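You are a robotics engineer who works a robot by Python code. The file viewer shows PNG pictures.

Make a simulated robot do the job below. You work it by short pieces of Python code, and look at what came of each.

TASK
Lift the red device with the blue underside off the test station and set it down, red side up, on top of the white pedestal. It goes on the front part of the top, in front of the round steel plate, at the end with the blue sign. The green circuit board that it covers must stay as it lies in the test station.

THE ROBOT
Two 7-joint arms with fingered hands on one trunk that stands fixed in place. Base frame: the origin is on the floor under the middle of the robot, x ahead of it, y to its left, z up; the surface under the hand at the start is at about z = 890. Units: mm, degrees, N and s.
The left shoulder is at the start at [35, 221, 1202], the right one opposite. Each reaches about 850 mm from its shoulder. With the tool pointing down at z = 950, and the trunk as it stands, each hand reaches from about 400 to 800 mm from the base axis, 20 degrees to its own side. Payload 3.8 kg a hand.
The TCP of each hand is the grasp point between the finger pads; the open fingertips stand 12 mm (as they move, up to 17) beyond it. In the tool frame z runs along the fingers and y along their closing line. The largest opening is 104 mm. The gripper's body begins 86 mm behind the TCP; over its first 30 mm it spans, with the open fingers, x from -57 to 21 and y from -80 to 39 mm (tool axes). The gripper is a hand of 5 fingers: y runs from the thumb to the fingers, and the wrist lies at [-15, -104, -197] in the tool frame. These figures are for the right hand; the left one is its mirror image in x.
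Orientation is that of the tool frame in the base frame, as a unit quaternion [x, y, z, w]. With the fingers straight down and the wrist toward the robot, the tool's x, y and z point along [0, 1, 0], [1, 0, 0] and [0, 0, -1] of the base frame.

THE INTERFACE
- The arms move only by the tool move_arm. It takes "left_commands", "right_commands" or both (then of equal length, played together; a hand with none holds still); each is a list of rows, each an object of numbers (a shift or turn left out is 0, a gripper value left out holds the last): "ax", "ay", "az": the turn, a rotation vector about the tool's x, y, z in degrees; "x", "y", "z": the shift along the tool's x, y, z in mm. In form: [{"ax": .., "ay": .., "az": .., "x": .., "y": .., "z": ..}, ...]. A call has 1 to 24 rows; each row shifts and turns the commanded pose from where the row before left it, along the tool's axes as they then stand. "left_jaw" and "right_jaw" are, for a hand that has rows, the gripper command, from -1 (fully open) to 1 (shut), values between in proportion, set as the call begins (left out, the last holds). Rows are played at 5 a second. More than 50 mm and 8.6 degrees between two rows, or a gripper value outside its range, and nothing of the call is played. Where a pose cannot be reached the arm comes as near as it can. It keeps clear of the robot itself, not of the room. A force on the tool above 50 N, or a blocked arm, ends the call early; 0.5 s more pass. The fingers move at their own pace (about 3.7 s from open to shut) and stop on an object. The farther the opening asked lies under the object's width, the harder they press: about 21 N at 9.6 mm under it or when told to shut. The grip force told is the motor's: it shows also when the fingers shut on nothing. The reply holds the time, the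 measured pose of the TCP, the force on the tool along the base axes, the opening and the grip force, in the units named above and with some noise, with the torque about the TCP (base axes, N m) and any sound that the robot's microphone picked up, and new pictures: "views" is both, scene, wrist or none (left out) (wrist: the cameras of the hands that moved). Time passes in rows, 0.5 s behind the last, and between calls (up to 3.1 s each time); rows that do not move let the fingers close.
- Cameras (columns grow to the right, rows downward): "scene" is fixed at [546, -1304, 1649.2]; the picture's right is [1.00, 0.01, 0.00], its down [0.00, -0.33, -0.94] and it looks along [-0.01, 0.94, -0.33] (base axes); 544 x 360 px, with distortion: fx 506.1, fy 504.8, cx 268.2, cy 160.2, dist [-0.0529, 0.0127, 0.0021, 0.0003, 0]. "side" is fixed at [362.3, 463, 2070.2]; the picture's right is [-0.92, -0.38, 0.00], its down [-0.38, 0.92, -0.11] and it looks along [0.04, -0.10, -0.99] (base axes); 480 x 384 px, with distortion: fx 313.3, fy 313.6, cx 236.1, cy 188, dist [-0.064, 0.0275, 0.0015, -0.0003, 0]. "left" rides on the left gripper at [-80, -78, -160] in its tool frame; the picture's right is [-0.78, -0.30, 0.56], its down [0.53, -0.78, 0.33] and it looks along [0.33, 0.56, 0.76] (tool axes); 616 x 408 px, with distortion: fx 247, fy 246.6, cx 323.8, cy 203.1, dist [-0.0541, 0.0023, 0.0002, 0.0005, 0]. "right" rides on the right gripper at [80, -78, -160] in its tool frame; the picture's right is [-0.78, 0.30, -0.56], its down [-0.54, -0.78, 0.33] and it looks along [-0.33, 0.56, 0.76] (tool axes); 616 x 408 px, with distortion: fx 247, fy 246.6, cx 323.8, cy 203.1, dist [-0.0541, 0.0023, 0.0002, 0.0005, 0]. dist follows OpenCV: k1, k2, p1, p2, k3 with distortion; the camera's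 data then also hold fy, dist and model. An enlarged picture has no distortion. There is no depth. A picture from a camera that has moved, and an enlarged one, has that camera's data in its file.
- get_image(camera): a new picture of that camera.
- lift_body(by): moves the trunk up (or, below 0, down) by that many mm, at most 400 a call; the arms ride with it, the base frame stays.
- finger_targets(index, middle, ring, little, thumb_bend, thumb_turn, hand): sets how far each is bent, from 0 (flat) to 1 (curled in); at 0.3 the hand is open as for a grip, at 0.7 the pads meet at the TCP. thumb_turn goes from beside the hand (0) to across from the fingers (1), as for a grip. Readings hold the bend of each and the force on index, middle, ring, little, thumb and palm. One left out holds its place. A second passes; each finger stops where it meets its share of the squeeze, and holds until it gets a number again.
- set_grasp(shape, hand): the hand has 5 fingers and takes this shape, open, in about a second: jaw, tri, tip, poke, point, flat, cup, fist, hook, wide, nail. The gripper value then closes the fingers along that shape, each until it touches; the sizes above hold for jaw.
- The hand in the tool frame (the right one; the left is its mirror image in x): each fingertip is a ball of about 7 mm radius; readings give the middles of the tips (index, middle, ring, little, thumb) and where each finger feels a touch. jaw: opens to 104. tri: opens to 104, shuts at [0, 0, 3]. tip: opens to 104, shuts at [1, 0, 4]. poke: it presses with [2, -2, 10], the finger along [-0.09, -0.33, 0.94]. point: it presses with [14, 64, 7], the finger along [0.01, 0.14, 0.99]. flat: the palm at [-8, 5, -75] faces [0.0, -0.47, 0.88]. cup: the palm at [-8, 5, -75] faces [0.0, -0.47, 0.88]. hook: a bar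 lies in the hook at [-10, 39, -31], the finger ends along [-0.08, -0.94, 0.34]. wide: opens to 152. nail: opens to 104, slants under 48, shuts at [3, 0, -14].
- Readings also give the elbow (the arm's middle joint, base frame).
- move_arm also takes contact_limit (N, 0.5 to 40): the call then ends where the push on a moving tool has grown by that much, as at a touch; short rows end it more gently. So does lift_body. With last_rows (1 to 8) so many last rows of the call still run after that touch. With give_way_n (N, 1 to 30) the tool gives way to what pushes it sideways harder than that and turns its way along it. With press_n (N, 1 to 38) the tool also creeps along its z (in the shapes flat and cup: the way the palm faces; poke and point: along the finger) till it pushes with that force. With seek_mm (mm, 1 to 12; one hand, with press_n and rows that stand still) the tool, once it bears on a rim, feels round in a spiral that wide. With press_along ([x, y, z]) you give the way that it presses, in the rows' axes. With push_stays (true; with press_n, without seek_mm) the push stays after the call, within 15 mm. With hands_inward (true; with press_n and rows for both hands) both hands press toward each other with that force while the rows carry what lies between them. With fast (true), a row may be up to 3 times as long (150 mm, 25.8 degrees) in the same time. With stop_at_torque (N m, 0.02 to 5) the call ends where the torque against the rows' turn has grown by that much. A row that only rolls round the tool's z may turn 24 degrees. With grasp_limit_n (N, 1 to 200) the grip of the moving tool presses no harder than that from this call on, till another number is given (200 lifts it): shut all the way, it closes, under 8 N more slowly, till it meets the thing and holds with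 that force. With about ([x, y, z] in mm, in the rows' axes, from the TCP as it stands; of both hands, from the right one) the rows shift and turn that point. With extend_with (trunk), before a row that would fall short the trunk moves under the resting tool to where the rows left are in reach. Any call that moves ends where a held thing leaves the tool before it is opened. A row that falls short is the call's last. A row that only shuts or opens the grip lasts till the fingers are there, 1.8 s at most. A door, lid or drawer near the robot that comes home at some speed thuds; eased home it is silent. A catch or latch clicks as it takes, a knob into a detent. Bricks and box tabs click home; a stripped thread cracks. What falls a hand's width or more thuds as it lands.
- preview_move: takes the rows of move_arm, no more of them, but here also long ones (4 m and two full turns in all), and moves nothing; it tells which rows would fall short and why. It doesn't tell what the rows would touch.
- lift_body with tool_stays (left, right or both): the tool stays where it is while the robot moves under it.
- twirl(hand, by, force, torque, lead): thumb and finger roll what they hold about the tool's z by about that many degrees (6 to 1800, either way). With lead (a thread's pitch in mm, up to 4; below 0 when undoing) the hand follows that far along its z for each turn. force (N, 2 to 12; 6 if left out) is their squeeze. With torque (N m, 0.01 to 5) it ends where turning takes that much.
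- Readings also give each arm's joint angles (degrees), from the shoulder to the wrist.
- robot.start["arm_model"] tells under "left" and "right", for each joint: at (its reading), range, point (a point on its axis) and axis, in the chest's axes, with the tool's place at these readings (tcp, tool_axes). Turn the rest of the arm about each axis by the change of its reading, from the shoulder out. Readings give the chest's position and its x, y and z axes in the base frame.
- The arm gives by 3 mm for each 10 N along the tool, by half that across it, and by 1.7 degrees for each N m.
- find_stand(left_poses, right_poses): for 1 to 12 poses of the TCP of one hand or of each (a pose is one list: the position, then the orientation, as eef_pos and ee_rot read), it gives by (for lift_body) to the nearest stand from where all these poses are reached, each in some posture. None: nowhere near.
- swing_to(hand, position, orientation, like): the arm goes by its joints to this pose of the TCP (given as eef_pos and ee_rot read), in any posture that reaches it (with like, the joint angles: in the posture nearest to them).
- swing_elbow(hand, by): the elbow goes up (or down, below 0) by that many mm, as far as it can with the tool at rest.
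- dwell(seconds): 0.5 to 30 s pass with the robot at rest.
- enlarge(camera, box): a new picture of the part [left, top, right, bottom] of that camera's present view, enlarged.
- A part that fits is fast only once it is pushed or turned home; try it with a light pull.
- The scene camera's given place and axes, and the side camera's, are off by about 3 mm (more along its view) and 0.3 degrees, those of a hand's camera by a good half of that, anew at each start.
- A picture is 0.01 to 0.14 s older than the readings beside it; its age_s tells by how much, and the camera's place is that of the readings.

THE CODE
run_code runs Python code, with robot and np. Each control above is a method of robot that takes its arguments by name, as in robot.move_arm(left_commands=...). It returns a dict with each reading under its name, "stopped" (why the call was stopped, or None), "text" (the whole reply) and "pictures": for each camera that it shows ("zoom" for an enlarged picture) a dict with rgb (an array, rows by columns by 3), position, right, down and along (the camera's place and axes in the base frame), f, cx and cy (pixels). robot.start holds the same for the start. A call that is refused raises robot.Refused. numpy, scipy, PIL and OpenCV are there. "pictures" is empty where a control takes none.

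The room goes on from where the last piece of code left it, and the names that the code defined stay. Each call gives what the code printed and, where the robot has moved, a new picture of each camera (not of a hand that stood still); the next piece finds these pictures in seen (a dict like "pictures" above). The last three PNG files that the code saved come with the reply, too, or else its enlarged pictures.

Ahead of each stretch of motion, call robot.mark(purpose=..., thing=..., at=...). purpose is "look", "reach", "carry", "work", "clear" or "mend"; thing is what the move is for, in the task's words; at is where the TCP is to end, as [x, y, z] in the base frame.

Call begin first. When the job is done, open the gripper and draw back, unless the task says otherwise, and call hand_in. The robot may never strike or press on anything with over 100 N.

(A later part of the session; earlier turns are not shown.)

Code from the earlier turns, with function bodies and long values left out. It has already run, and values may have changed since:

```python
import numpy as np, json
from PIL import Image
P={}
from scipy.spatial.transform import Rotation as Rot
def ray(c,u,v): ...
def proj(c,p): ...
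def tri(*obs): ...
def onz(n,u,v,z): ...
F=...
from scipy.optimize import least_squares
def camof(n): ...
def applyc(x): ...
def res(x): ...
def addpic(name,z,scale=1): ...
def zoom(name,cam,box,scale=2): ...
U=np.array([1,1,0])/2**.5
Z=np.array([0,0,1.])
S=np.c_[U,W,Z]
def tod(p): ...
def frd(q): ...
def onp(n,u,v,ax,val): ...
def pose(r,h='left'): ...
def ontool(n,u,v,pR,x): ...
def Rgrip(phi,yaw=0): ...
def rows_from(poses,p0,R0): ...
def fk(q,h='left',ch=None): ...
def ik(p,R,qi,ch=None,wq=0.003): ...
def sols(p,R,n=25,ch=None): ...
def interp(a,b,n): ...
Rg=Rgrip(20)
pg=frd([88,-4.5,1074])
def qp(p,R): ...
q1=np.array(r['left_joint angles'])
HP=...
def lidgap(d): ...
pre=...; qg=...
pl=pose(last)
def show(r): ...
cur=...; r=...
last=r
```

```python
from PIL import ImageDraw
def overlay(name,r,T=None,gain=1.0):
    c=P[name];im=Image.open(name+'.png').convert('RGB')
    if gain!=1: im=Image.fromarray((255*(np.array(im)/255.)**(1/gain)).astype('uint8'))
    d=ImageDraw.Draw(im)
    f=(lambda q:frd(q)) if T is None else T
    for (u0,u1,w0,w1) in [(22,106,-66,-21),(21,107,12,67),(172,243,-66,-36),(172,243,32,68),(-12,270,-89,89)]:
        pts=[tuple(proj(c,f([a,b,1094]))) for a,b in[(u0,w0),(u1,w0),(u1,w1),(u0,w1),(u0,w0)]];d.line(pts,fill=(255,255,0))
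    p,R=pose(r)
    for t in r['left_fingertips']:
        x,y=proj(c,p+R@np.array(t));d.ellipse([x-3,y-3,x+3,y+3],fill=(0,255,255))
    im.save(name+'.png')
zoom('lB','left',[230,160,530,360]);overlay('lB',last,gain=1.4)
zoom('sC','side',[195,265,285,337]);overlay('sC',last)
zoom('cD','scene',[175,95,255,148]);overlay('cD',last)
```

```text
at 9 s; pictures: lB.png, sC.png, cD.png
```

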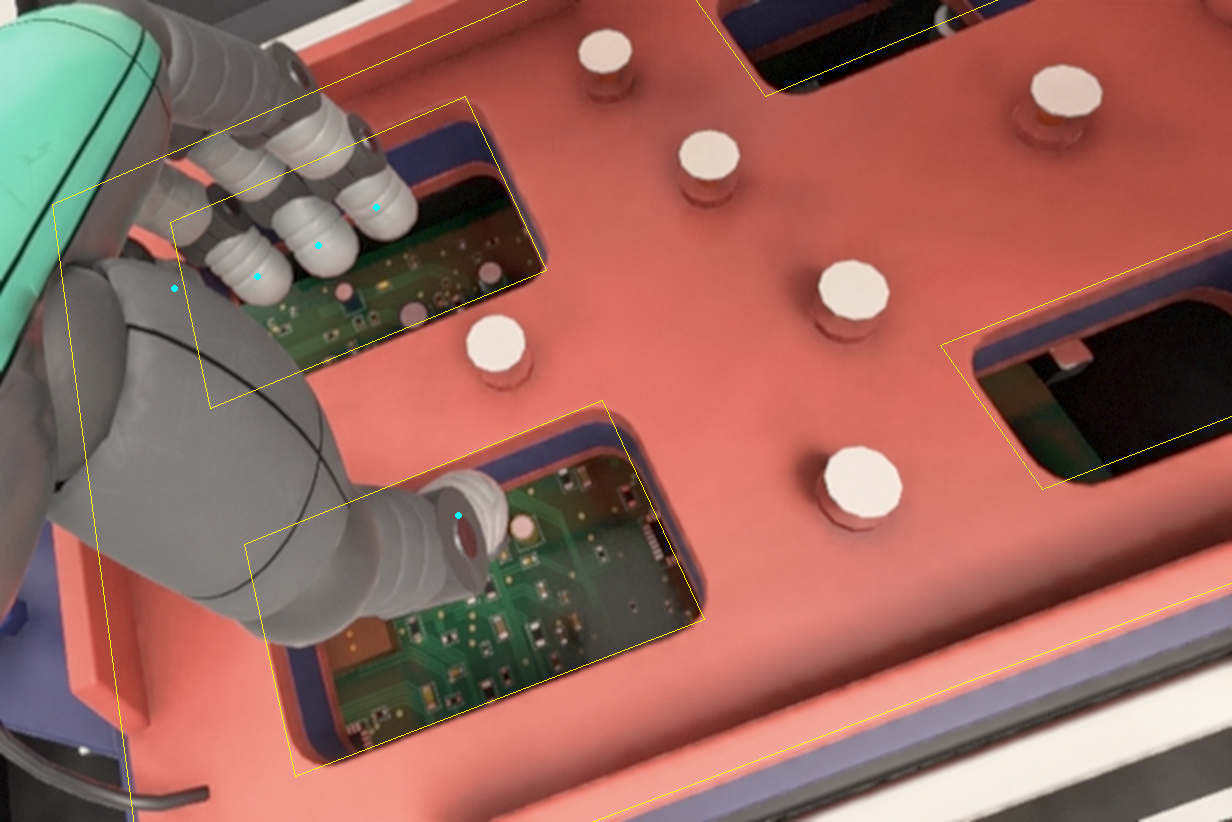

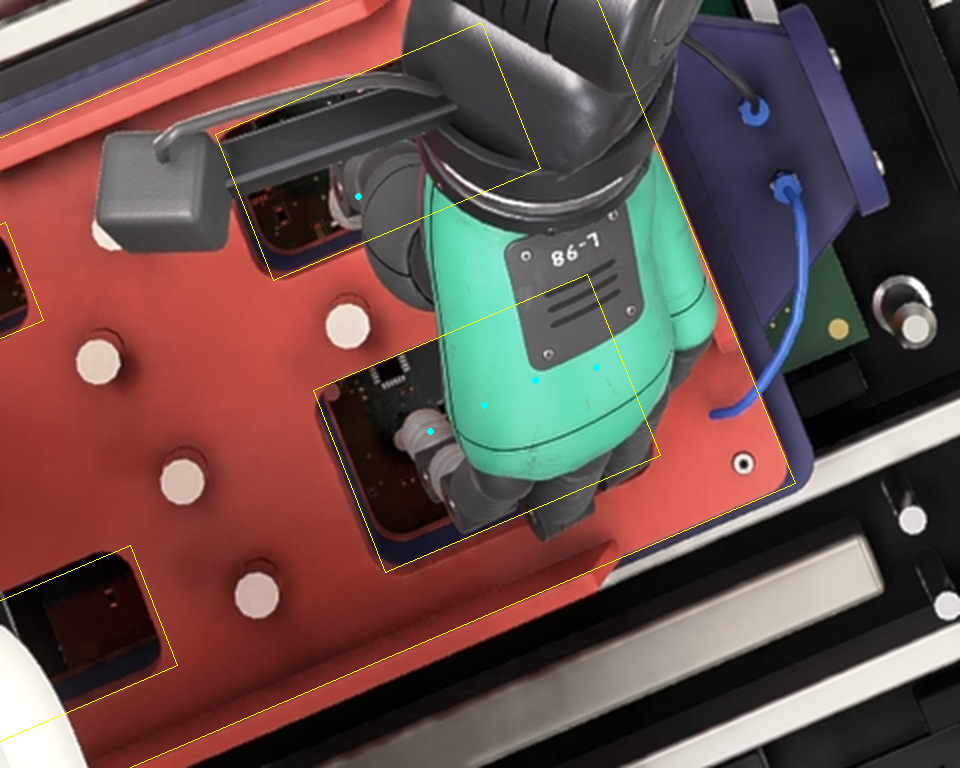

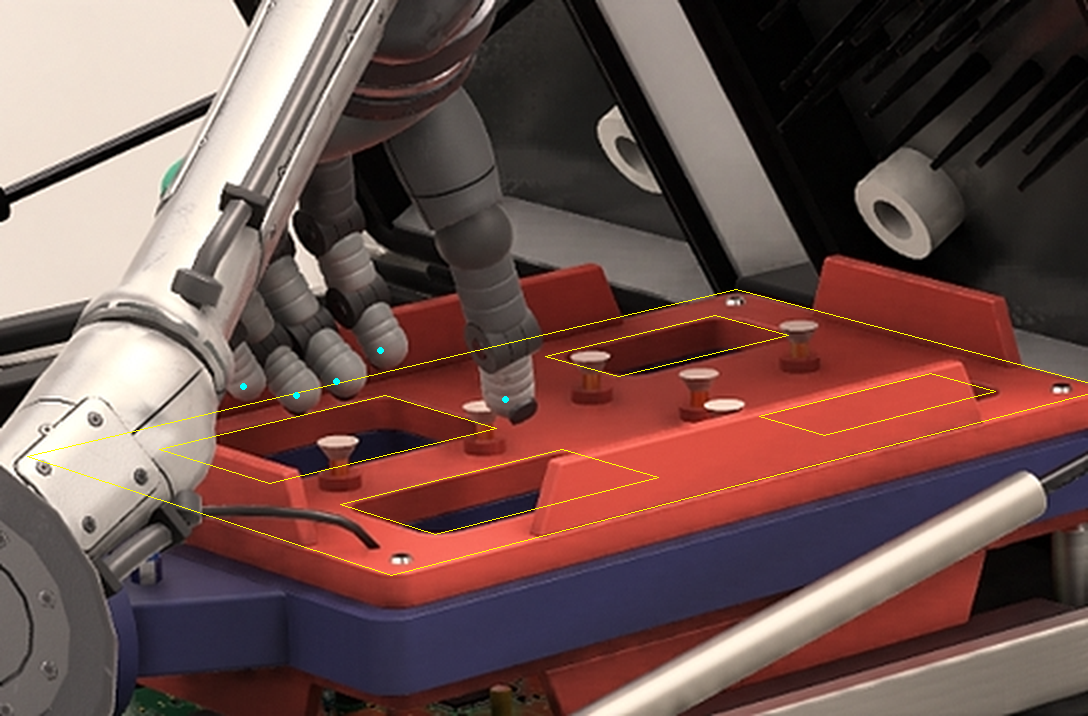

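```python
for uv in [(934,166),(980,163),(1021,187)]:print([onp('cD',*uv,1,w) for w in (60,0,-60)])
pg=frd([89.5,-4.5,1071])
robot.mark(purpose='reach',thing='red device',at=[float(x) for x in pg])
r=robot.move_arm(left_commands=rows_from(interp(cur,(pg,Rg),10),*cur),contact_limit=5);show(r)
last=r
if not r['stopped']: cur=(pg,Rg)
print(r['text'])
zoom('lC','left',[200,140,500,340]);overlay('lC',last,gain=1.4)
zoom('cE','scene',[175,95,255,148]);overlay('cE',last)
```

```text
[array([ 332.4,   60. , 1129.8]), array([ 278.5,    0. , 1148.8]), array([ 224.5,  -60. , 1167.9])]
[array([ 353. ,   60. , 1127.3]), array([ 298.3,    0. , 1146.4]), array([ 243.6,  -60. , 1165.6])]
[array([ 371.4,   60. , 1115.9]), array([ 316. ,    0. , 1135.5]), array([ 260.7,  -60. , 1155.1])]
t 11.4 stopped None | tcp(dev) [  88.    -4.5 1071.7] F [0.1 0.6 0.2] T [0.01, 0.03, -0.02]
 width 52.4 gf 0.1 bend [0.5, 0.5, 0.5, 0.5, 0.5, 1.0] ff [0.0, 0.0, 0.0, 0.1, 0.0, 0.0]
 tips [[-6.0, 33.2, 3.6], [11.6, 34.2, 4.5], [26.9, 33.6, 0.1], [41.5, 35.5, -11.7], [0.0, -33.9, 3.4]]
 tips(dev) [[94.8, 28.7, 1070.3], [78.5, 29.6, 1063.4], [62.6, 29.0, 1062.3], [44.9, 30.9, 1068.4], [89.2, -38.4, 1068.6]]
 q [35.6, 3.8, 59.8, 94.2, -57.5, -81.3, 69.5] elbow [-282.5 -216.  1146.2] chest [-29.9, 0.7, 1372.3]
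time: 11.4
left_eef_pos: [301.4, 680.5, 1071.7]
left_ee_rot: [-0.378, 0.909, 0.065, 0.161]
left_wrist_force: [-0.3, 0.5, 0.2]
left_torque: [-0.01, 0.03, -0.02]
left_grip_width: 52.4
left_grasp_force: 0.1
left_shape: jaw
left_bend: [0.5, 0.5, 0.5, 0.5, 0.5, 1.0]
left_finger forces: [0.0, 0.0, 0.0, 0.1, 0.0, 0.0]
left_fingertips: [[-6.0, 33.2, 3.6], [11.6, 34.2, 4.5], [26.9, 33.6, 0.1], [41.5, 35.5, -11.7], [0.0, -33.9, 3.4]]
left_joint angles: [35.6, 3.8, 59.8, 94.2, -57.5, -81.3, 69.5]
left_elbow: [189.0, 269.0, 1146.2]
right_eef_pos: [423.1, 81.4, 1464.3]
right_ee_rot: [0.707, 0.707, 0.0, -0.001]
right_wrist_force: [0.2, -0.2, 0.9]
right_torque: [0.03, 0.01, -0.01]
right_grip_width: 103.6
right_grasp_force: 0.0
right_shape: jaw
right_bend: [0.3, 0.3, 0.3, 0.3, 0.3, 0.97]
right_finger forces: [0.0, 0.0, 0.0, 0.0, 0.1, 0.0]
right_fingertips: [[6.0, 58.0, 3.2], [-11.0, 58.6, 3.8], [-27.4, 59.5, -1.0], [-42.8, 56.7, -19.4], [0.0, -58.6, 2.3]]
right_joint angles: [125.1, 8.0, -79.9, 80.6, -93.6, 99.3, -107.9]
right_elbow: [245.1, -232.7, 1545.2]
left joints allow a turn about the tool's z of: [280.0, -120.0]
trunk travel left (down, up): [-442.0, 14.0]
chest position: [-29.9, 0.7, 1372.3]
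chest axes: [[1.0, 0.0, -0.0011], [0.0, 1.0, -0.0002], [0.0011, 0.0002, 1.0]]
at 11 s; pictures: scene, left, side, lC.png, cE.png
```

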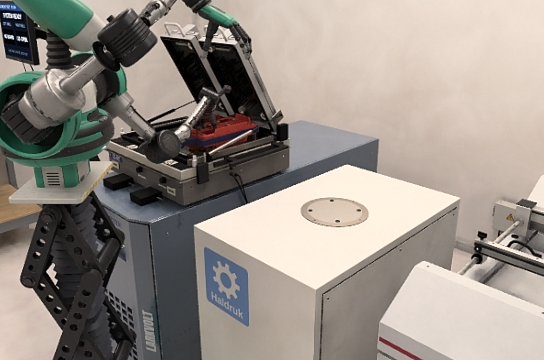

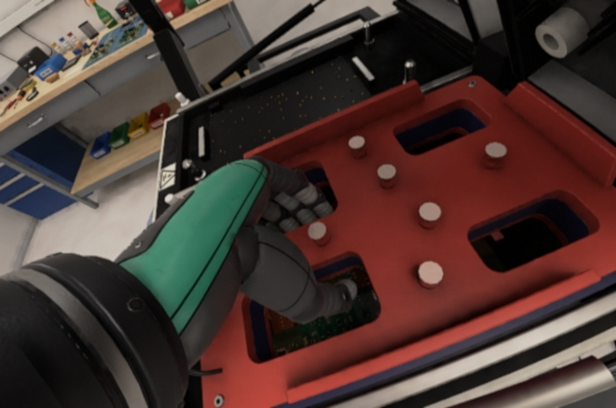

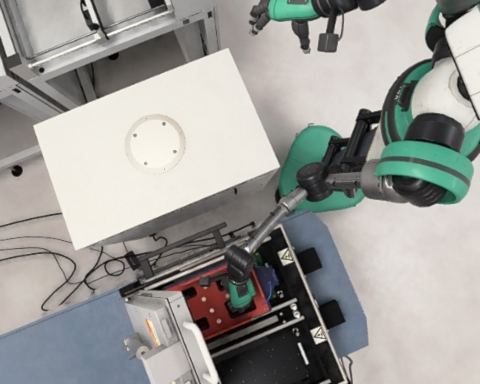

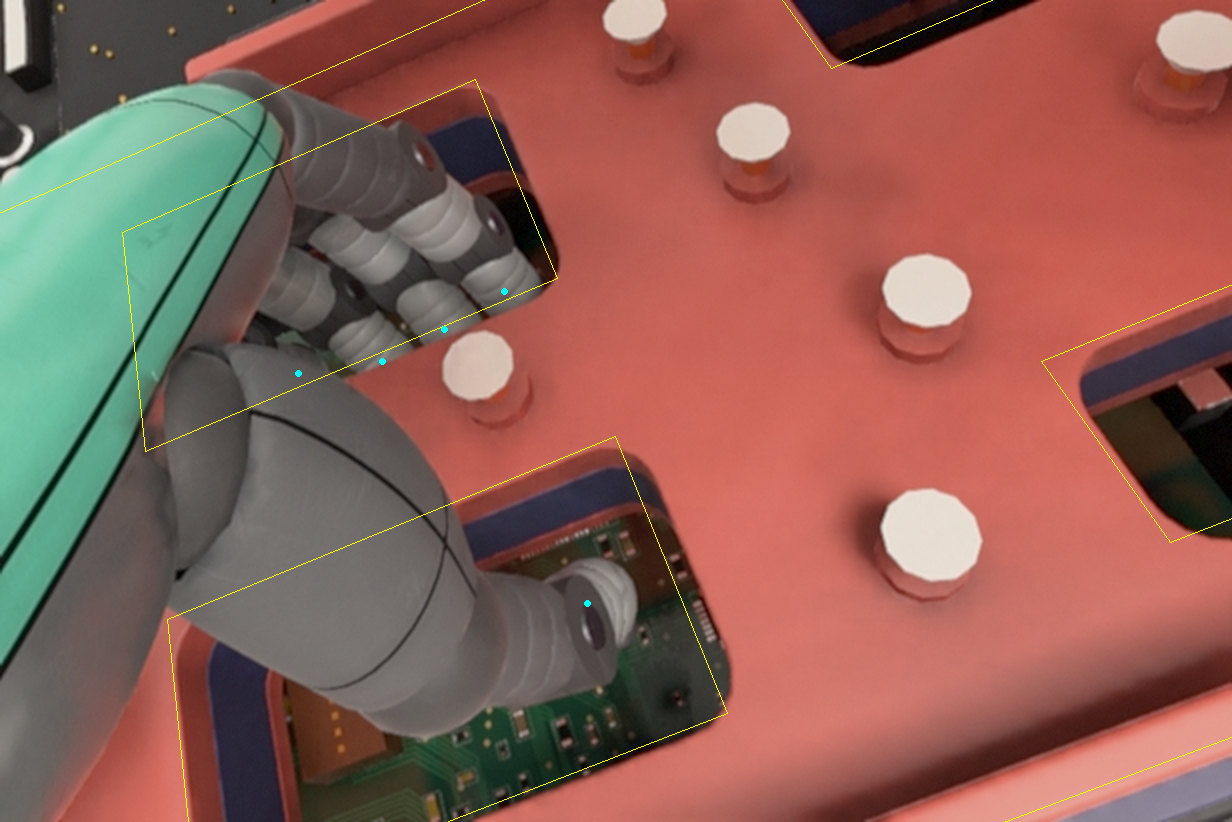

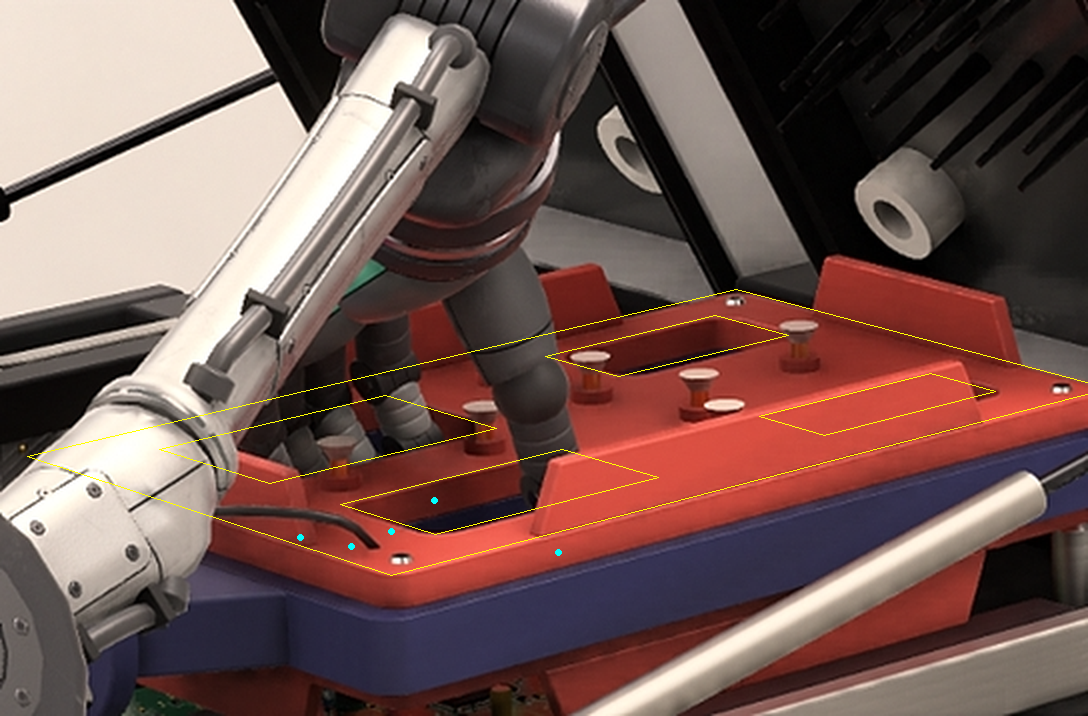

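```python
r=robot.move_arm(left_commands=[{} for _ in range(4)],left_jaw=1.0);show(r);last=r
print(r['text'][:900])
```

```text
t 13.6 stopped None | tcp(dev) [  87.9   -4.5 1071.4] F [0.8 1.2 0.2] T [0.01, 0.04, -0.12]
 width 26.4 gf 21.2 bend [0.61, 0.61, 0.61, 0.62, 0.58, 1.0] ff [10.2, 4.7, 2.4, 1.7, 17.8, 0.0]
 tips [[-5.9, 18.2, 4.3], [10.5, 19.9, 4.1], [28.0, 20.1, 0.2], [43.1, 19.2, -12.4], [-0.1, -22.3, 3.0]]
 tips(dev) [[94.9, 13.7, 1069.3], [79.5, 15.4, 1063.9], [61.7, 15.7, 1061.6], [43.2, 14.8, 1068.3], [89.0, -26.8, 1068.7]]
 q [35.5, 3.7, 59.8, 94.3, -57.4, -81.2, 69.3] elbow [-285.9 -216.3 1146.1] chest [-30.1, 0.9, 1372.3]
  left_touch [[-5.9, 15.1, 3.8], [11.5, 14.3, 4.0], [28.7, 15.0, 0.4], [43.8, 13.8, -11.4], [0.2, -17.1, 3.8]]
time: 13.6
left_eef_pos: [301.3, 680.5, 1071.4]
left_ee_rot: [-0.376, 0.91, 0.065, 0.161]
left_wrist_force: [-0.3, 1.4, 0.2]
left_mean force: [-0.57, 0.52, -0.19]
left_torque: [-0.02, 0.03, -0.12]
left_grip_width: 26.4
left_grasp_force: 21.2
left_shape: jaw
left_bend: [0.61, 0.61, 0.61, 0.62, 0.58, 1.0]
left_finger forces: [10.2, 4.7, 2.4, 1.7, 17.8, 0.0]
left_fingertips: [[-5.9, 18.2, 4.3], [10.5, 19.9, 4.1], [28.0, 20.1, 0.2], [43.1, 19.2, -12.4], [-0.1, -22.3, 3.0]]
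left_touch: [[-5.9, 15.1, 3.8], [11.5, 14.3, 4.0], [28.7, 15.0, 0.4], [43.8, 13.8, -11.4], [0.2, -17.1, 3.8]]
left_joint angles: [35.5, 3.7, 59.8, 94.3, -57.4, -81.2, 69.3]
left_elbow: [186.8, 266.4, 1146.1]
right_eef_pos: [422.9, 81.6, 1464.3]
right_ee_rot: [0.707, 0.707, 0.0, -0.001]
right_wrist_force: [0.2, -1.1, 1.1]
right_mean force: [0.1, 0.14, 0.04]
right_torque: [-0.01, 0.03, -0.03]
right_grip_width: 103.6
right_gr
at 14 s; pictures: scene, left, side
```

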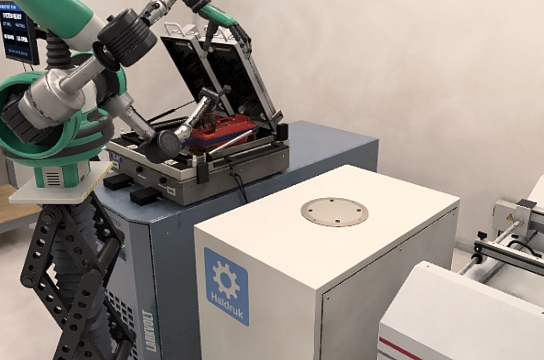

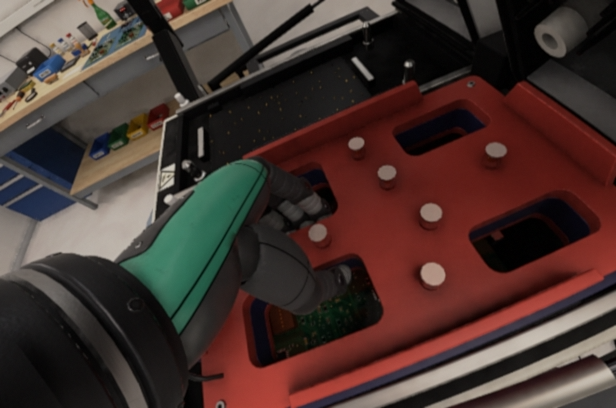

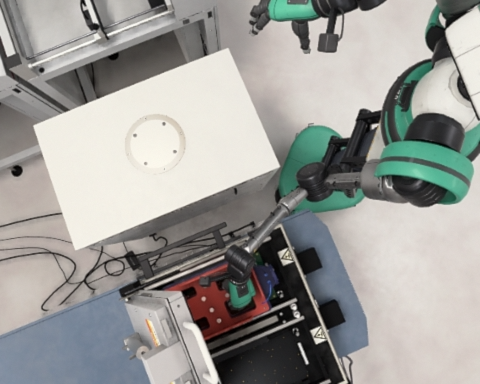

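```python
grip=pose(last)
robot.mark(purpose='carry',thing='red device',at=[float(x) for x in pg+20*Z])
nxt=(pg+20*Z,Rg)
r=robot.move_arm(left_commands=rows_from([(pg+h*Z,Rg) for h in (2,5,9,13,17,20)],*cur));show(r);last=r
if not r['stopped']:cur=nxt
zoom('lD','left',[200,50,616,326])
zoom('cF','scene',[168,102,268,168])
```

```text
t 15.3 stopped None | tcp(dev) [  89.7   -4.7 1090.9] F [ 0.2  0.1 -7.2] T [-0.02, 0.21, -0.01]
 width 24.1 gf 21.2 bend [0.61, 0.61, 0.62, 0.64, 0.58, 1.0] ff [10.2, 4.5, 1.7, 2.7, 17.4, 0.0]
 tips [[-5.9, 18.2, 4.3], [11.1, 19.3, 4.2], [27.3, 18.8, -0.5], [42.0, 18.1, -12.4], [-0.4, -22.1, 2.7]]
 tips(dev) [[96.7, 13.5, 1088.7], [80.7, 14.5, 1083.1], [63.8, 14.0, 1082.1], [46.0, 13.3, 1088.4], [91.0, -26.8, 1088.6]]
 q [37.1, 4.6, 58.9, 95.3, -58.4, -83.6, 67.4] elbow [-273.5 -223.  1150. ] chest [-29.6, 0.9, 1371.9]
  left_touch [[-6.1, 14.9, 4.1], [10.2, 13.8, 3.5], [27.5, 12.8, 0.6], [55.4, 27.6, -44.8], [0.6, -17.9, 2.6]]
at 15 s; pictures: scene, left, side, lD.png, cF.png
```

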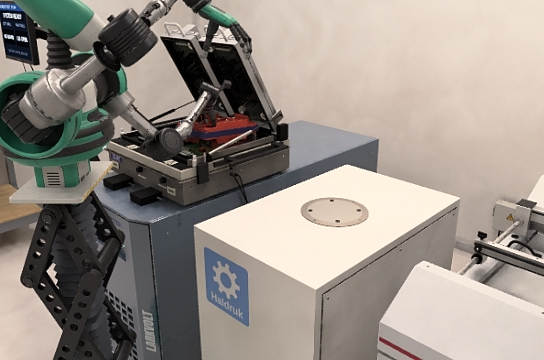

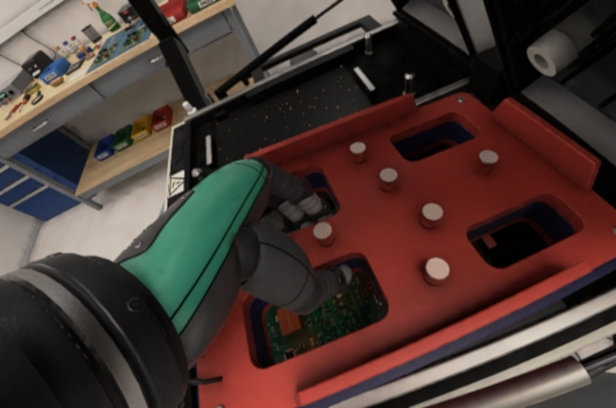

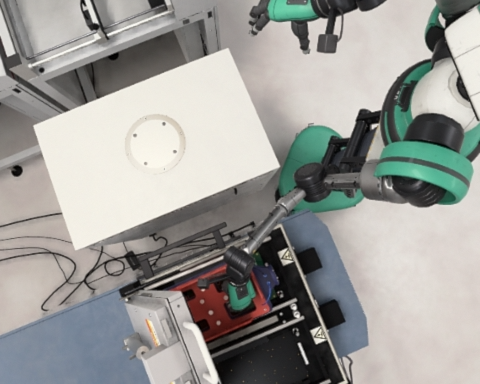

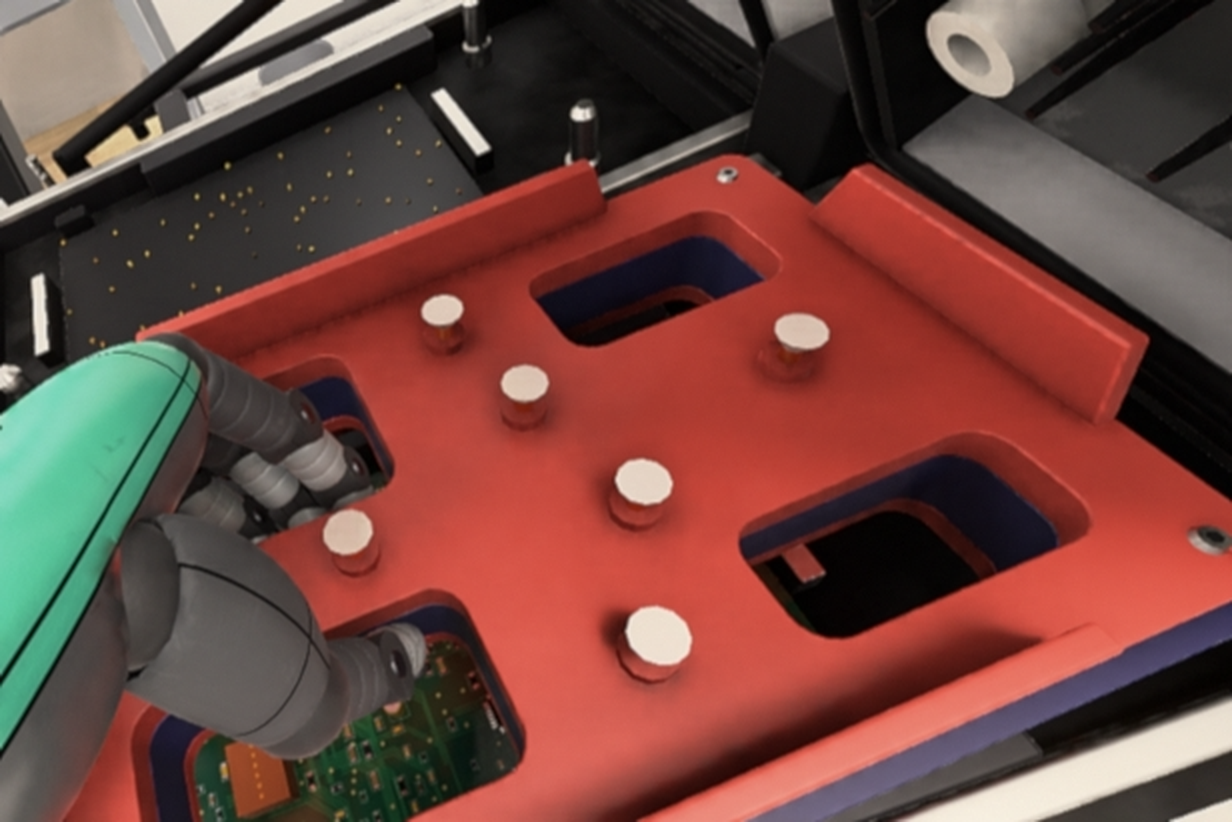

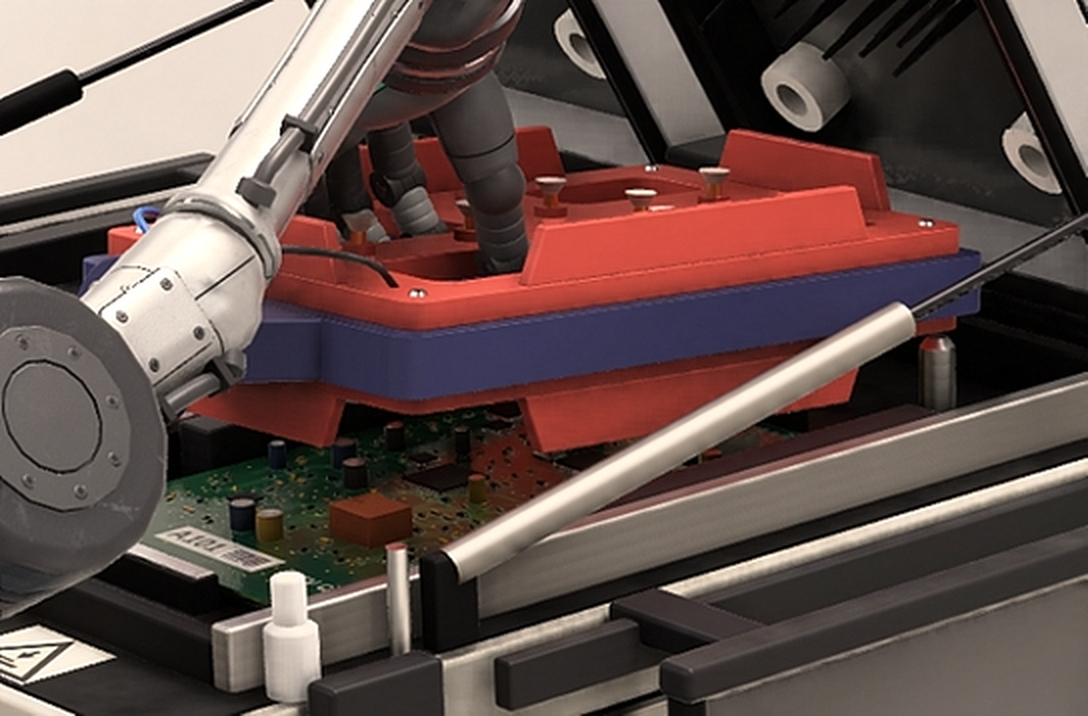

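```python
M={k:tod(tri(*F[k])[0]) for k in ['screwNR','screwNL','cup1','cup2','cupa','cupb','cupc','cupd']}
M['cup7']=tod(tri(('cD',798,326),('lB',1066,92))[0]);M['screwFR']=np.array([258.5,-77.7,1094.1]);M['screwFL']=np.array([258.5,77.7,1094.1])
print(M['cup7'])
C0=np.array([129,0,1072.])
def fitdev(obs,x0):
    def T(x):
        R=Rot.from_euler('xyz',x[3:],degrees=True).as_matrix()
        return lambda q: frd(x[:3]+R@(np.array(q)-C0))
    def f(x):
        t=T(x);return np.concatenate([proj(P[n],t(M[k]))-[u,v] for n,k,u,v in obs])
    s=least_squares(f,x0,loss='soft_l1',f_scale=2);print('dev pose',np.round(s.x,2).tolist(),'rms',np.sqrt((s.fun**2).mean()).round(2))
    return s.x,T(s.x)
oL=[('lD','cup2',348,531),('lD','cupa',658,635),('lD','cupb',643,482),('lD','cupc',524,383),('lD','cupd',442,310),('lD','cup7',802,331),('lD','screwFL',728,175),('lD','screwFR',1211,538)]
oC=[('cF','screwNR',418,293),('cF','screwFR',926,224),('cF','screwFL',652,168),('cF','cup7',714,171),('cF','cupc',550,180),('cF','cupb',640,192)]
fitdev(oL,np.r_[C0,0,0,0]);fitdev(oC,np.r_[C0,0,0,0])
xd,Td=fitdev(oL+oC,np.r_[C0,0,0,0])
feet=[[-9,-40,1030],[-9,40,1030],[49,-87,1030],[209,-87,1030],[49,87,1030],[209,87,1030],[267,-45,1030],[267,45,1030]]
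print([tod(Td(f)) for f in feet])
for uv in [(1030,112),(1152,178)]:
    print([onp('lD',*uv,1,w) for w in (60,30,0,-30)])
```

```text
[ 217.7   -1.9 1108. ]
dev pose [131.02, 0.75, 1084.5, -1.82, 5.65, 2.49] rms 1.11
dev pose [124.99, -5.61, 1087.85, -1.54, 5.92, 2.57] rms 0.7
dev pose [130.72, 0.64, 1085.24, -1.74, 5.81, 2.51] rms 1.18
[array([  -8.8,  -46.8, 1058.7]), array([ -12.5,   33.1, 1056.2]), array([  51.1,  -91.2, 1054.2]), array([ 210.1,  -84.2, 1038. ]), array([  42.9,   82.6, 1049. ]), array([ 202. ,   89.5, 1032.8]), array([ 265.8,  -39.7, 1030.9]), array([ 261.6,   50.1, 1028.1])]
[array([ 346.2,   60. , 1087.4]), array([ 296.6,   30. , 1126.1]), array([ 247.1,    0. , 1164.9]), array([ 197.5,  -30. , 1203.7])]
[array([ 439.9,   60. , 1015.1]), array([ 370.3,   30. , 1069.3]), array([ 300.7,    0. , 1123.5]), array([ 231.1,  -30. , 1177.7])]
at 15 s; pictures: none, as the robot has not moved
```

```python
def Rdev(rx,ry,rz):return S@Rot.from_euler('xyz',[rx,ry,rz],degrees=True).as_matrix()@S.T
path=[]
for i,t in enumerate(np.linspace(0,1,9)[1:]):
    path.append((pg+(20+12*t)*Z-15*t**3*U,Rdev(1.5*t,-6*t,-1.5*t)@Rg))
robot.mark(purpose='carry',thing='red device',at=[float(x) for x in path[-1][0]])
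r=robot.move_arm(left_commands=rows_from(path,*cur));show(r);last=r
if not r['stopped']:cur=path[-1]
zoom('lE','left',[200,50,616,326])
zoom('cG','scene',[168,102,268,168])
```

```text
t 17.4 stopped None | tcp(dev) [  74.8   -4.7 1103.3] F [-0.3 -0.3 -8.5] T [-0.04, 0.28, 0.0]
 width 23.5 gf 21.5 bend [0.6, 0.61, 0.62, 0.65, 0.58, 1.0] ff [11.6, 4.6, 1.3, 3.7, 17.9, 0.0]
 tips [[-6.3, 19.8, 3.5], [12.1, 18.5, 3.3], [26.7, 17.8, -0.1], [43.2, 16.0, -11.8], [-0.4, -22.1, 2.7]]
 tips(dev) [[82.5, 14.9, 1103.4], [65.9, 14.3, 1095.5], [51.3, 14.1, 1092.2], [31.3, 12.7, 1095.4], [75.8, -26.7, 1100.5]]
 q [33.0, -0.4, 58.8, 104.8, -55.6, -79.4, 67.0] elbow [-305.5 -229.5 1137.6] chest [-29.8, 0.8, 1371.9]
  left_touch [[-5.7, 16.4, 4.4], [10.8, 14.4, 1.9], [25.4, 12.5, -0.1], [55.9, 27.7, -46.6], [0.6, -17.2, 3.4]]
at 17 s; pictures: scene, left, side, lE.png, cG.png
```

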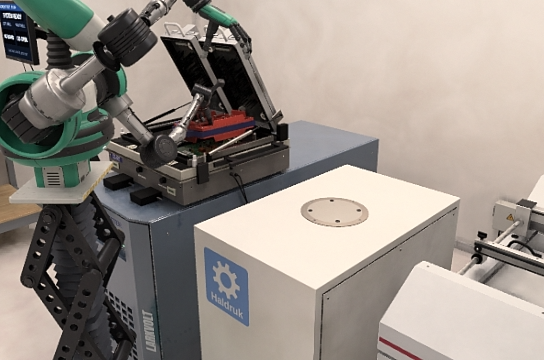

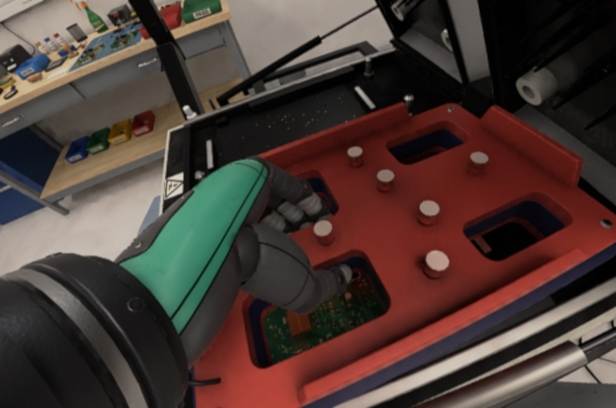

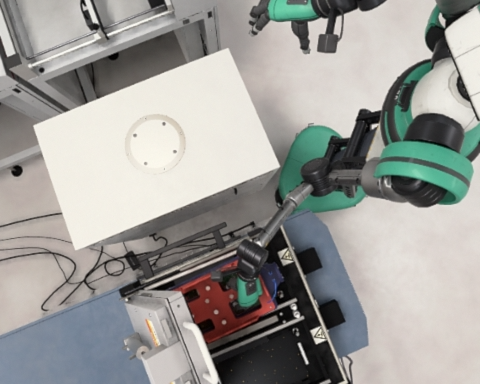

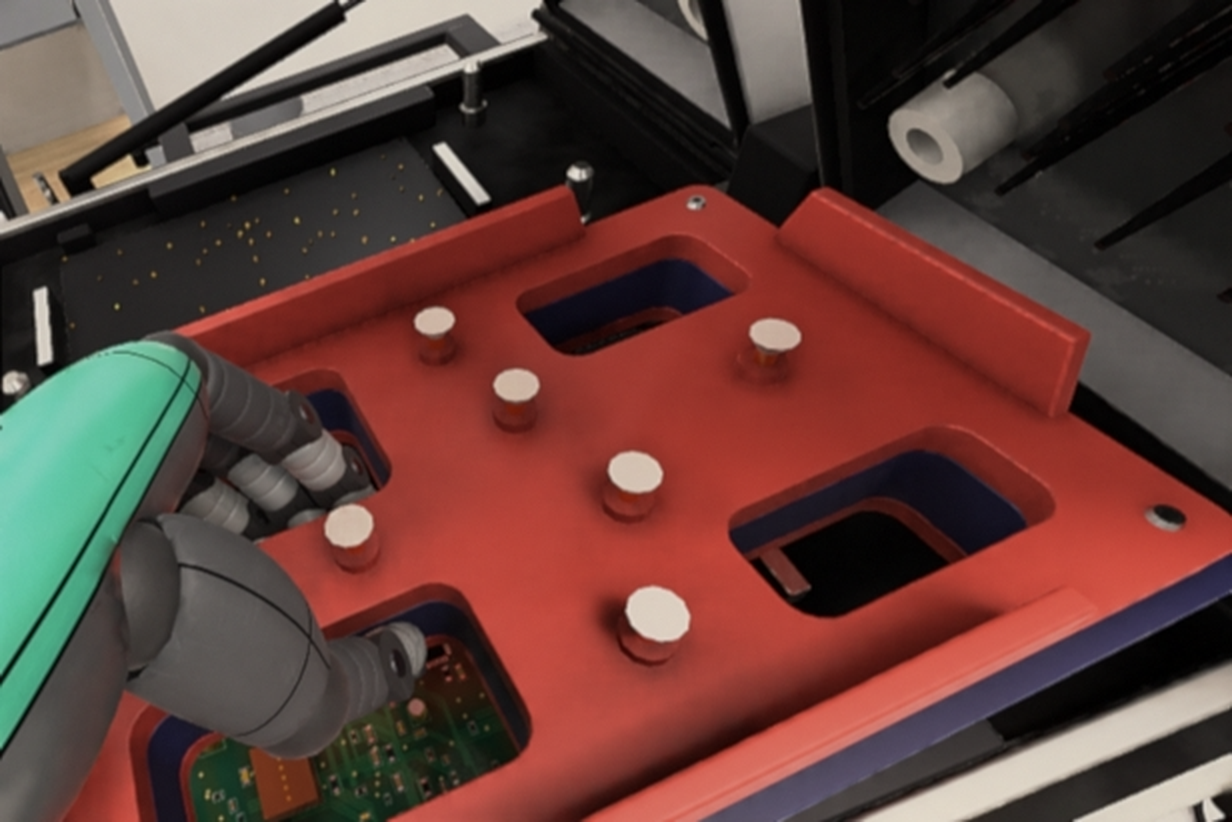

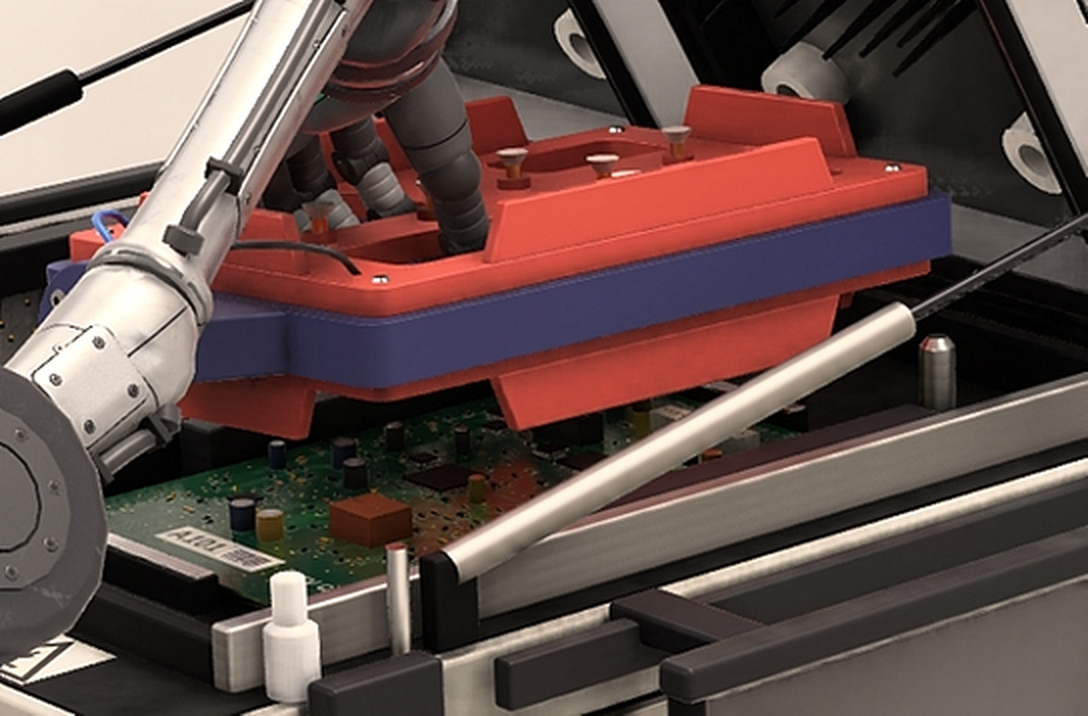

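```python
oL=[('lE','cup2',349,526),('lE','cupa',657,614),('lE','cupb',635,472),('lE','cupc',516,386),('lE','cupd',434,321),('lE','cup7',775,335),('lE','screwFL',696,203),('lE','screwFR',1167,516)]
oC=[('cG','screwNR',380,279),('cG','screwFR',892,168),('cG','screwFL',616,130),('cG','cup7',676,131),('cG','cupc',512,152),('cG','cupb',602,160)]
xd,Td=fitdev(oL+oC,xd)
print([tod(Td(f)) for f in feet])
def Rof(x):return Rdev(*x[3:])
# tool (commanded) relative to the device
Rd=Rof(xd);cd=frd(xd[:3])
relp=Rd.T@(cur[0]-cd);relR=Rd.T@cur[1]
def toolfor(x):
    R=Rof(x);return frd(x[:3])+R@relp,R@relR
from scipy.interpolate import PchipInterpolator
print('plate',[tod(onz('sP',u,v,891)) for u,v in[(597,372),(383,378),(490,270),(490,480),(590,333)]])
K=np.array([xd,[75,-2,1135,0,0,0],[35,-55,1168,0,0,-6],[20,-200,1172,0,0,-30],[-25,-390,1150,0,0,-62],[-85,-555,1060,0,0,-86],[-105,-600,975,0,0,-90]])
s=np.r_[0,np.cumsum(np.linalg.norm(np.diff(K[:,:3],axis=0),axis=1))];f=PchipInterpolator(s,K)
N=24;tt=np.linspace(0,1,1001);v=np.minimum(1,np.minimum(tt/.25,(1-tt)/.25));ss=np.cumsum(v);ss/=ss[-1]
X=f(np.interp(np.linspace(0,1,N+1)[1:],tt,ss)*s[-1]);path=[toolfor(x) for x in X]
chest=[np.array(last['chest position'],float),np.array(last['chest axes'],float).T]
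q=np.array(last['left_joint angles'])
box=np.array([[u,w,z] for u in(-20,50,129,200,278) for w in(-94,0,94) for z in(1030,1115)]+[[-70,w,z] for w in(-32,32) for z in(1040,1104)])-C0
def segd(Pt,a,b):
    t=np.clip((Pt-a)@(b-a)/((b-a)@(b-a)),0,1);return np.linalg.norm(Pt-a-t[:,None]*(b-a),axis=1).min()
for x,(p,R) in zip(X,path):
    q,e=ik(p,R,q,None,0.05);pts=[tod(a) for a in fk(q)[2]]
    B=x[:3]+box@Rot.from_euler('xyz',x[3:],degrees=True).as_matrix().T
    print(x,'q',q.round(),'elb',pts[3].round(),'lid',lidgap(B).min().round(),'strut',segd(B,np.array([-28,-135,1043.]),np.array([377,-130,1117.])).round(),'arm',min(segd(B,pts[3],pts[5]),segd(B,pts[1],pts[3])).round())
rows=rows_from(path,*cur)
print(max(np.linalg.norm([a['x'],a['y'],a['z']]) for a in rows),max(np.linalg.norm([a['ax'],a['ay'],a['az']]) for a in rows))
print(robot.preview_move(left_commands=rows)['text'])
```

```text
dev pose [112.99, -1.59, 1099.35, -3.82, 2.33, 3.05] rms 1.14
[array([ -24. ,  -51.6, 1065.8]), array([ -28.5,   28. , 1060.4]), array([  36.5,  -95.4, 1066.5]), array([ 196.1,  -86.9, 1060. ]), array([  26.8,   78. , 1054.9]), array([ 186.4,   86.5, 1048.4]), array([ 251.6,  -42. , 1054.9]), array([ 246.6,   47.7, 1048.9])]
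plate [array([  46.2, -553.5,  891. ]), array([ 270.1, -638.4,  891. ]), array([ 115.1, -709.2,  891. ]), array([ 200.3, -485. ,  891. ]), array([  37.2, -598.1,  891. ])]
[ 110.1   -1.6 1102.2   -3.4    2.1    2.9] q [ 33.  -1.  59. 106. -56. -79.  67.] elb [-307. -229. 1134.] lid 24.0 strut 35.0 arm 108.0
[ 101.7   -1.6 1110.3   -2.3    1.4    2.3] q [ 32.  -2.  58. 109. -56. -79.  66.] elb [-314. -230. 1131.] lid 29.0 strut 36.0 arm 108.0
[  88.4   -1.8 1122.8   -0.8    0.5    1.3] q [ 30.  -4.  57. 113. -55. -79.  63.] elb [-326. -232. 1126.] lid 37.0 strut 38.0 arm 107.0
[  71.9   -2.5 1137.7    0.     0.    -0.3] q [ 29.  -5.  57. 119. -54. -80.  60.] elb [-335. -234. 1122.] lid 46.0 strut 35.0 arm 105.0
[  51.1  -20.8 1155.9    0.     0.    -2.6] q [ 28.  -8.  54. 125. -54. -83.  56.] elb [-347. -243. 1121.] lid 52.0 strut 31.0 arm 102.0
[  34.7  -56.3 1168.1    0.     0.    -6.2] q [ 27. -12.  50. 130. -56. -85.  54.] elb [-366. -256. 1122.] lid 56.0 strut 57.0 arm 100.0
[  29.   -95.1 1170.1    0.     0.   -12. ] q [ 25. -16.  46. 133. -55. -85.  52.] elb [-384. -265. 1122.] lid 54.0 strut 48.0 arm 99.0
[  25.7 -138.8 1171.4    0.     0.   -19.4] q [ 24. -19.  41. 134. -53. -84.  49.] elb [-400. -271. 1122.] lid 51.0 strut 55.0 arm 99.0
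[  22.1 -183.1 1172.     0.     0.   -27.1] q [ 22. -21.  38. 135. -51. -84.  46.] elb [-414. -275. 1123.] lid 50.0 strut 57.0 arm 100.0
[  16.  -225.2 1171.5    0.     0.   -34.3] q [ 21. -23.  34. 135. -48. -83.  43.] elb [-427. -278. 1124.] lid 55.0 strut 69.0 arm 101.0
[   7.5 -267.3 1168.7    0.     0.   -41.5] q [ 18. -23.  29. 135. -45. -83.  42.] elb [-436. -272. 1119.] lid 66.0 strut 76.0 arm 100.0
[  -2.5 -309.  1163.8    0.     0.   -48.7] q [ 16. -23.  25. 134. -41. -83.  41.] elb [-445. -266. 1116.] lid 81.0 strut 78.0 arm 101.0
[ -13.5 -349.8 1157.5    0.     0.   -55.5] q [ 14. -23.  21. 133. -38. -82.  40.] elb [-452. -262. 1113.] lid 100.0 strut 80.0 arm 102.0
[ -24.7 -389.  1150.2    0.     0.   -61.8] q [ 13. -23.  18. 131. -36. -81.  39.] elb [-456. -259. 1112.] lid 121.0 strut 100.0 arm 103.0
[ -36.9 -427.9 1139.4    0.     0.   -67.9] q [ 11. -23.  15. 128. -33. -79.  38.] elb [-461. -257. 1111.] lid 146.0 strut 128.0 arm 105.0
[ -50.6 -467.1 1122.8    0.     0.   -74. ] q [ 10. -23.  12. 124. -30. -76.  37.] elb [-465. -254. 1110.] lid 176.0 strut 148.0 arm 108.0
[ -64.6 -504.2 1101.7    0.     0.   -79.5] q [  9. -23.  10. 120. -28. -72.  37.] elb [-469. -251. 1109.] lid 209.0 strut 175.0 arm 111.0
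[ -77.5 -536.8 1077.4    0.     0.   -83.9] q [  9. -23.   8. 114. -26. -67.  36.] elb [-472. -249. 1109.] lid 241.0 strut 204.0 arm 113.0
[ -87.4 -560.7 1053.3    0.     0.   -86.6] q [  8. -23.   7. 110. -25. -63.  37.] elb [-473. -248. 1108.] lid 267.0 strut 230.0 arm 115.0
[ -94.4 -577.1 1028.5    0.     0.   -88.2] q [  8. -23.   7. 105. -25. -59.  38.] elb [-475. -246. 1107.] lid 289.0 strut 246.0 arm 116.0
[ -99.3 -588.2 1006.     0.     0.   -89.2] q [  7. -22.   7. 101. -25. -55.  39.] elb [-475. -244. 1106.] lid 306.0 strut 257.0 arm 117.0
[-102.6 -595.1  988.9    0.     0.   -89.7] q [  7. -22.   7.  98. -25. -52.  40.] elb [-475. -243. 1106.] lid 318.0 strut 265.0 arm 117.0
[-104.4 -598.8  978.5    0.     0.   -89.9] q [  7. -22.   7.  96. -26. -50.  41.] elb [-474. -242. 1106.] lid 325.0 strut 270.0 arm 117.0
[-105. -600.  975.    0.    0.  -90.] q [  7. -22.   7.  96. -26. -50.  41.] elb [-474. -242. 1106.] lid 328.0 strut 272.0 arm 117.0
43.10679675108633 7.734696036694478
every row is in reach
left fingertips at the last pose, as now bent (base frame): [[577.0, 157.0, 979.0], [567.0, 169.0, 970.0], [557.0, 180.0, 967.0], [542.0, 193.0, 969.0], [543.0, 133.0, 973.0]]
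at 17 s; pictures: scene, side
```

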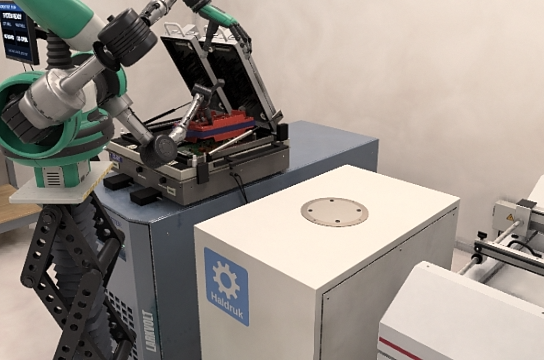

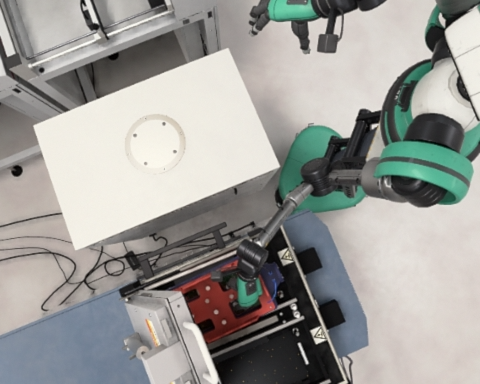

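```python
goal=np.array([-107,-600,932,0,0,-90.])
robot.mark(purpose='carry',thing='red device',at=[float(x) for x in toolfor(goal)[0]])
r=robot.move_arm(left_commands=rows);show(r);last=r
if not r['stopped']:cur=path[-1]
print(tod(cur[0]))
zoom('lF','left',[200,50,616,326])
zoom('cJ','scene',[195,165,365,277])
zoom('sD','side',[120,50,300,194])
```

```text
t 22.7 stopped None | tcp(dev) [-105.1 -561.7  976.1] F [ 0.   0.7 -8.2] T [0.28, 0.01, -0.03]
 width 24.2 gf 20.6 bend [0.6, 0.62, 0.63, 0.64, 0.58, 1.0] ff [11.9, 5.6, 1.7, 4.3, 19.3, 0.1]
 tips [[-6.3, 19.8, 3.5], [10.7, 18.8, 2.6], [26.5, 16.8, 0.6], [42.8, 16.9, -11.3], [0.8, -22.7, 2.5]]
 tips(dev) [[-86.0, -570.5, 977.9], [-85.1, -555.0, 970.8], [-85.3, -540.0, 965.1], [-84.0, -520.1, 968.2], [-127.4, -560.4, 971.3]]
 q [11.2, 11.6, -21.7, 95.8, -14.7, -60.9, 76.4] elbow [-351.9 -147.4 1093.3] chest [-29.4, 1.3, 1372.5]
  left_touch [[-6.5, 16.0, 5.1], [10.9, 14.0, 2.9], [26.9, 11.3, 0.1], [56.4, 27.1, -46.2], [1.2, -16.6, 3.1]]
[-106.  -561.3  977. ]
at 23 s; pictures: scene, left, side, lF.png, cJ.png, sD.png
```

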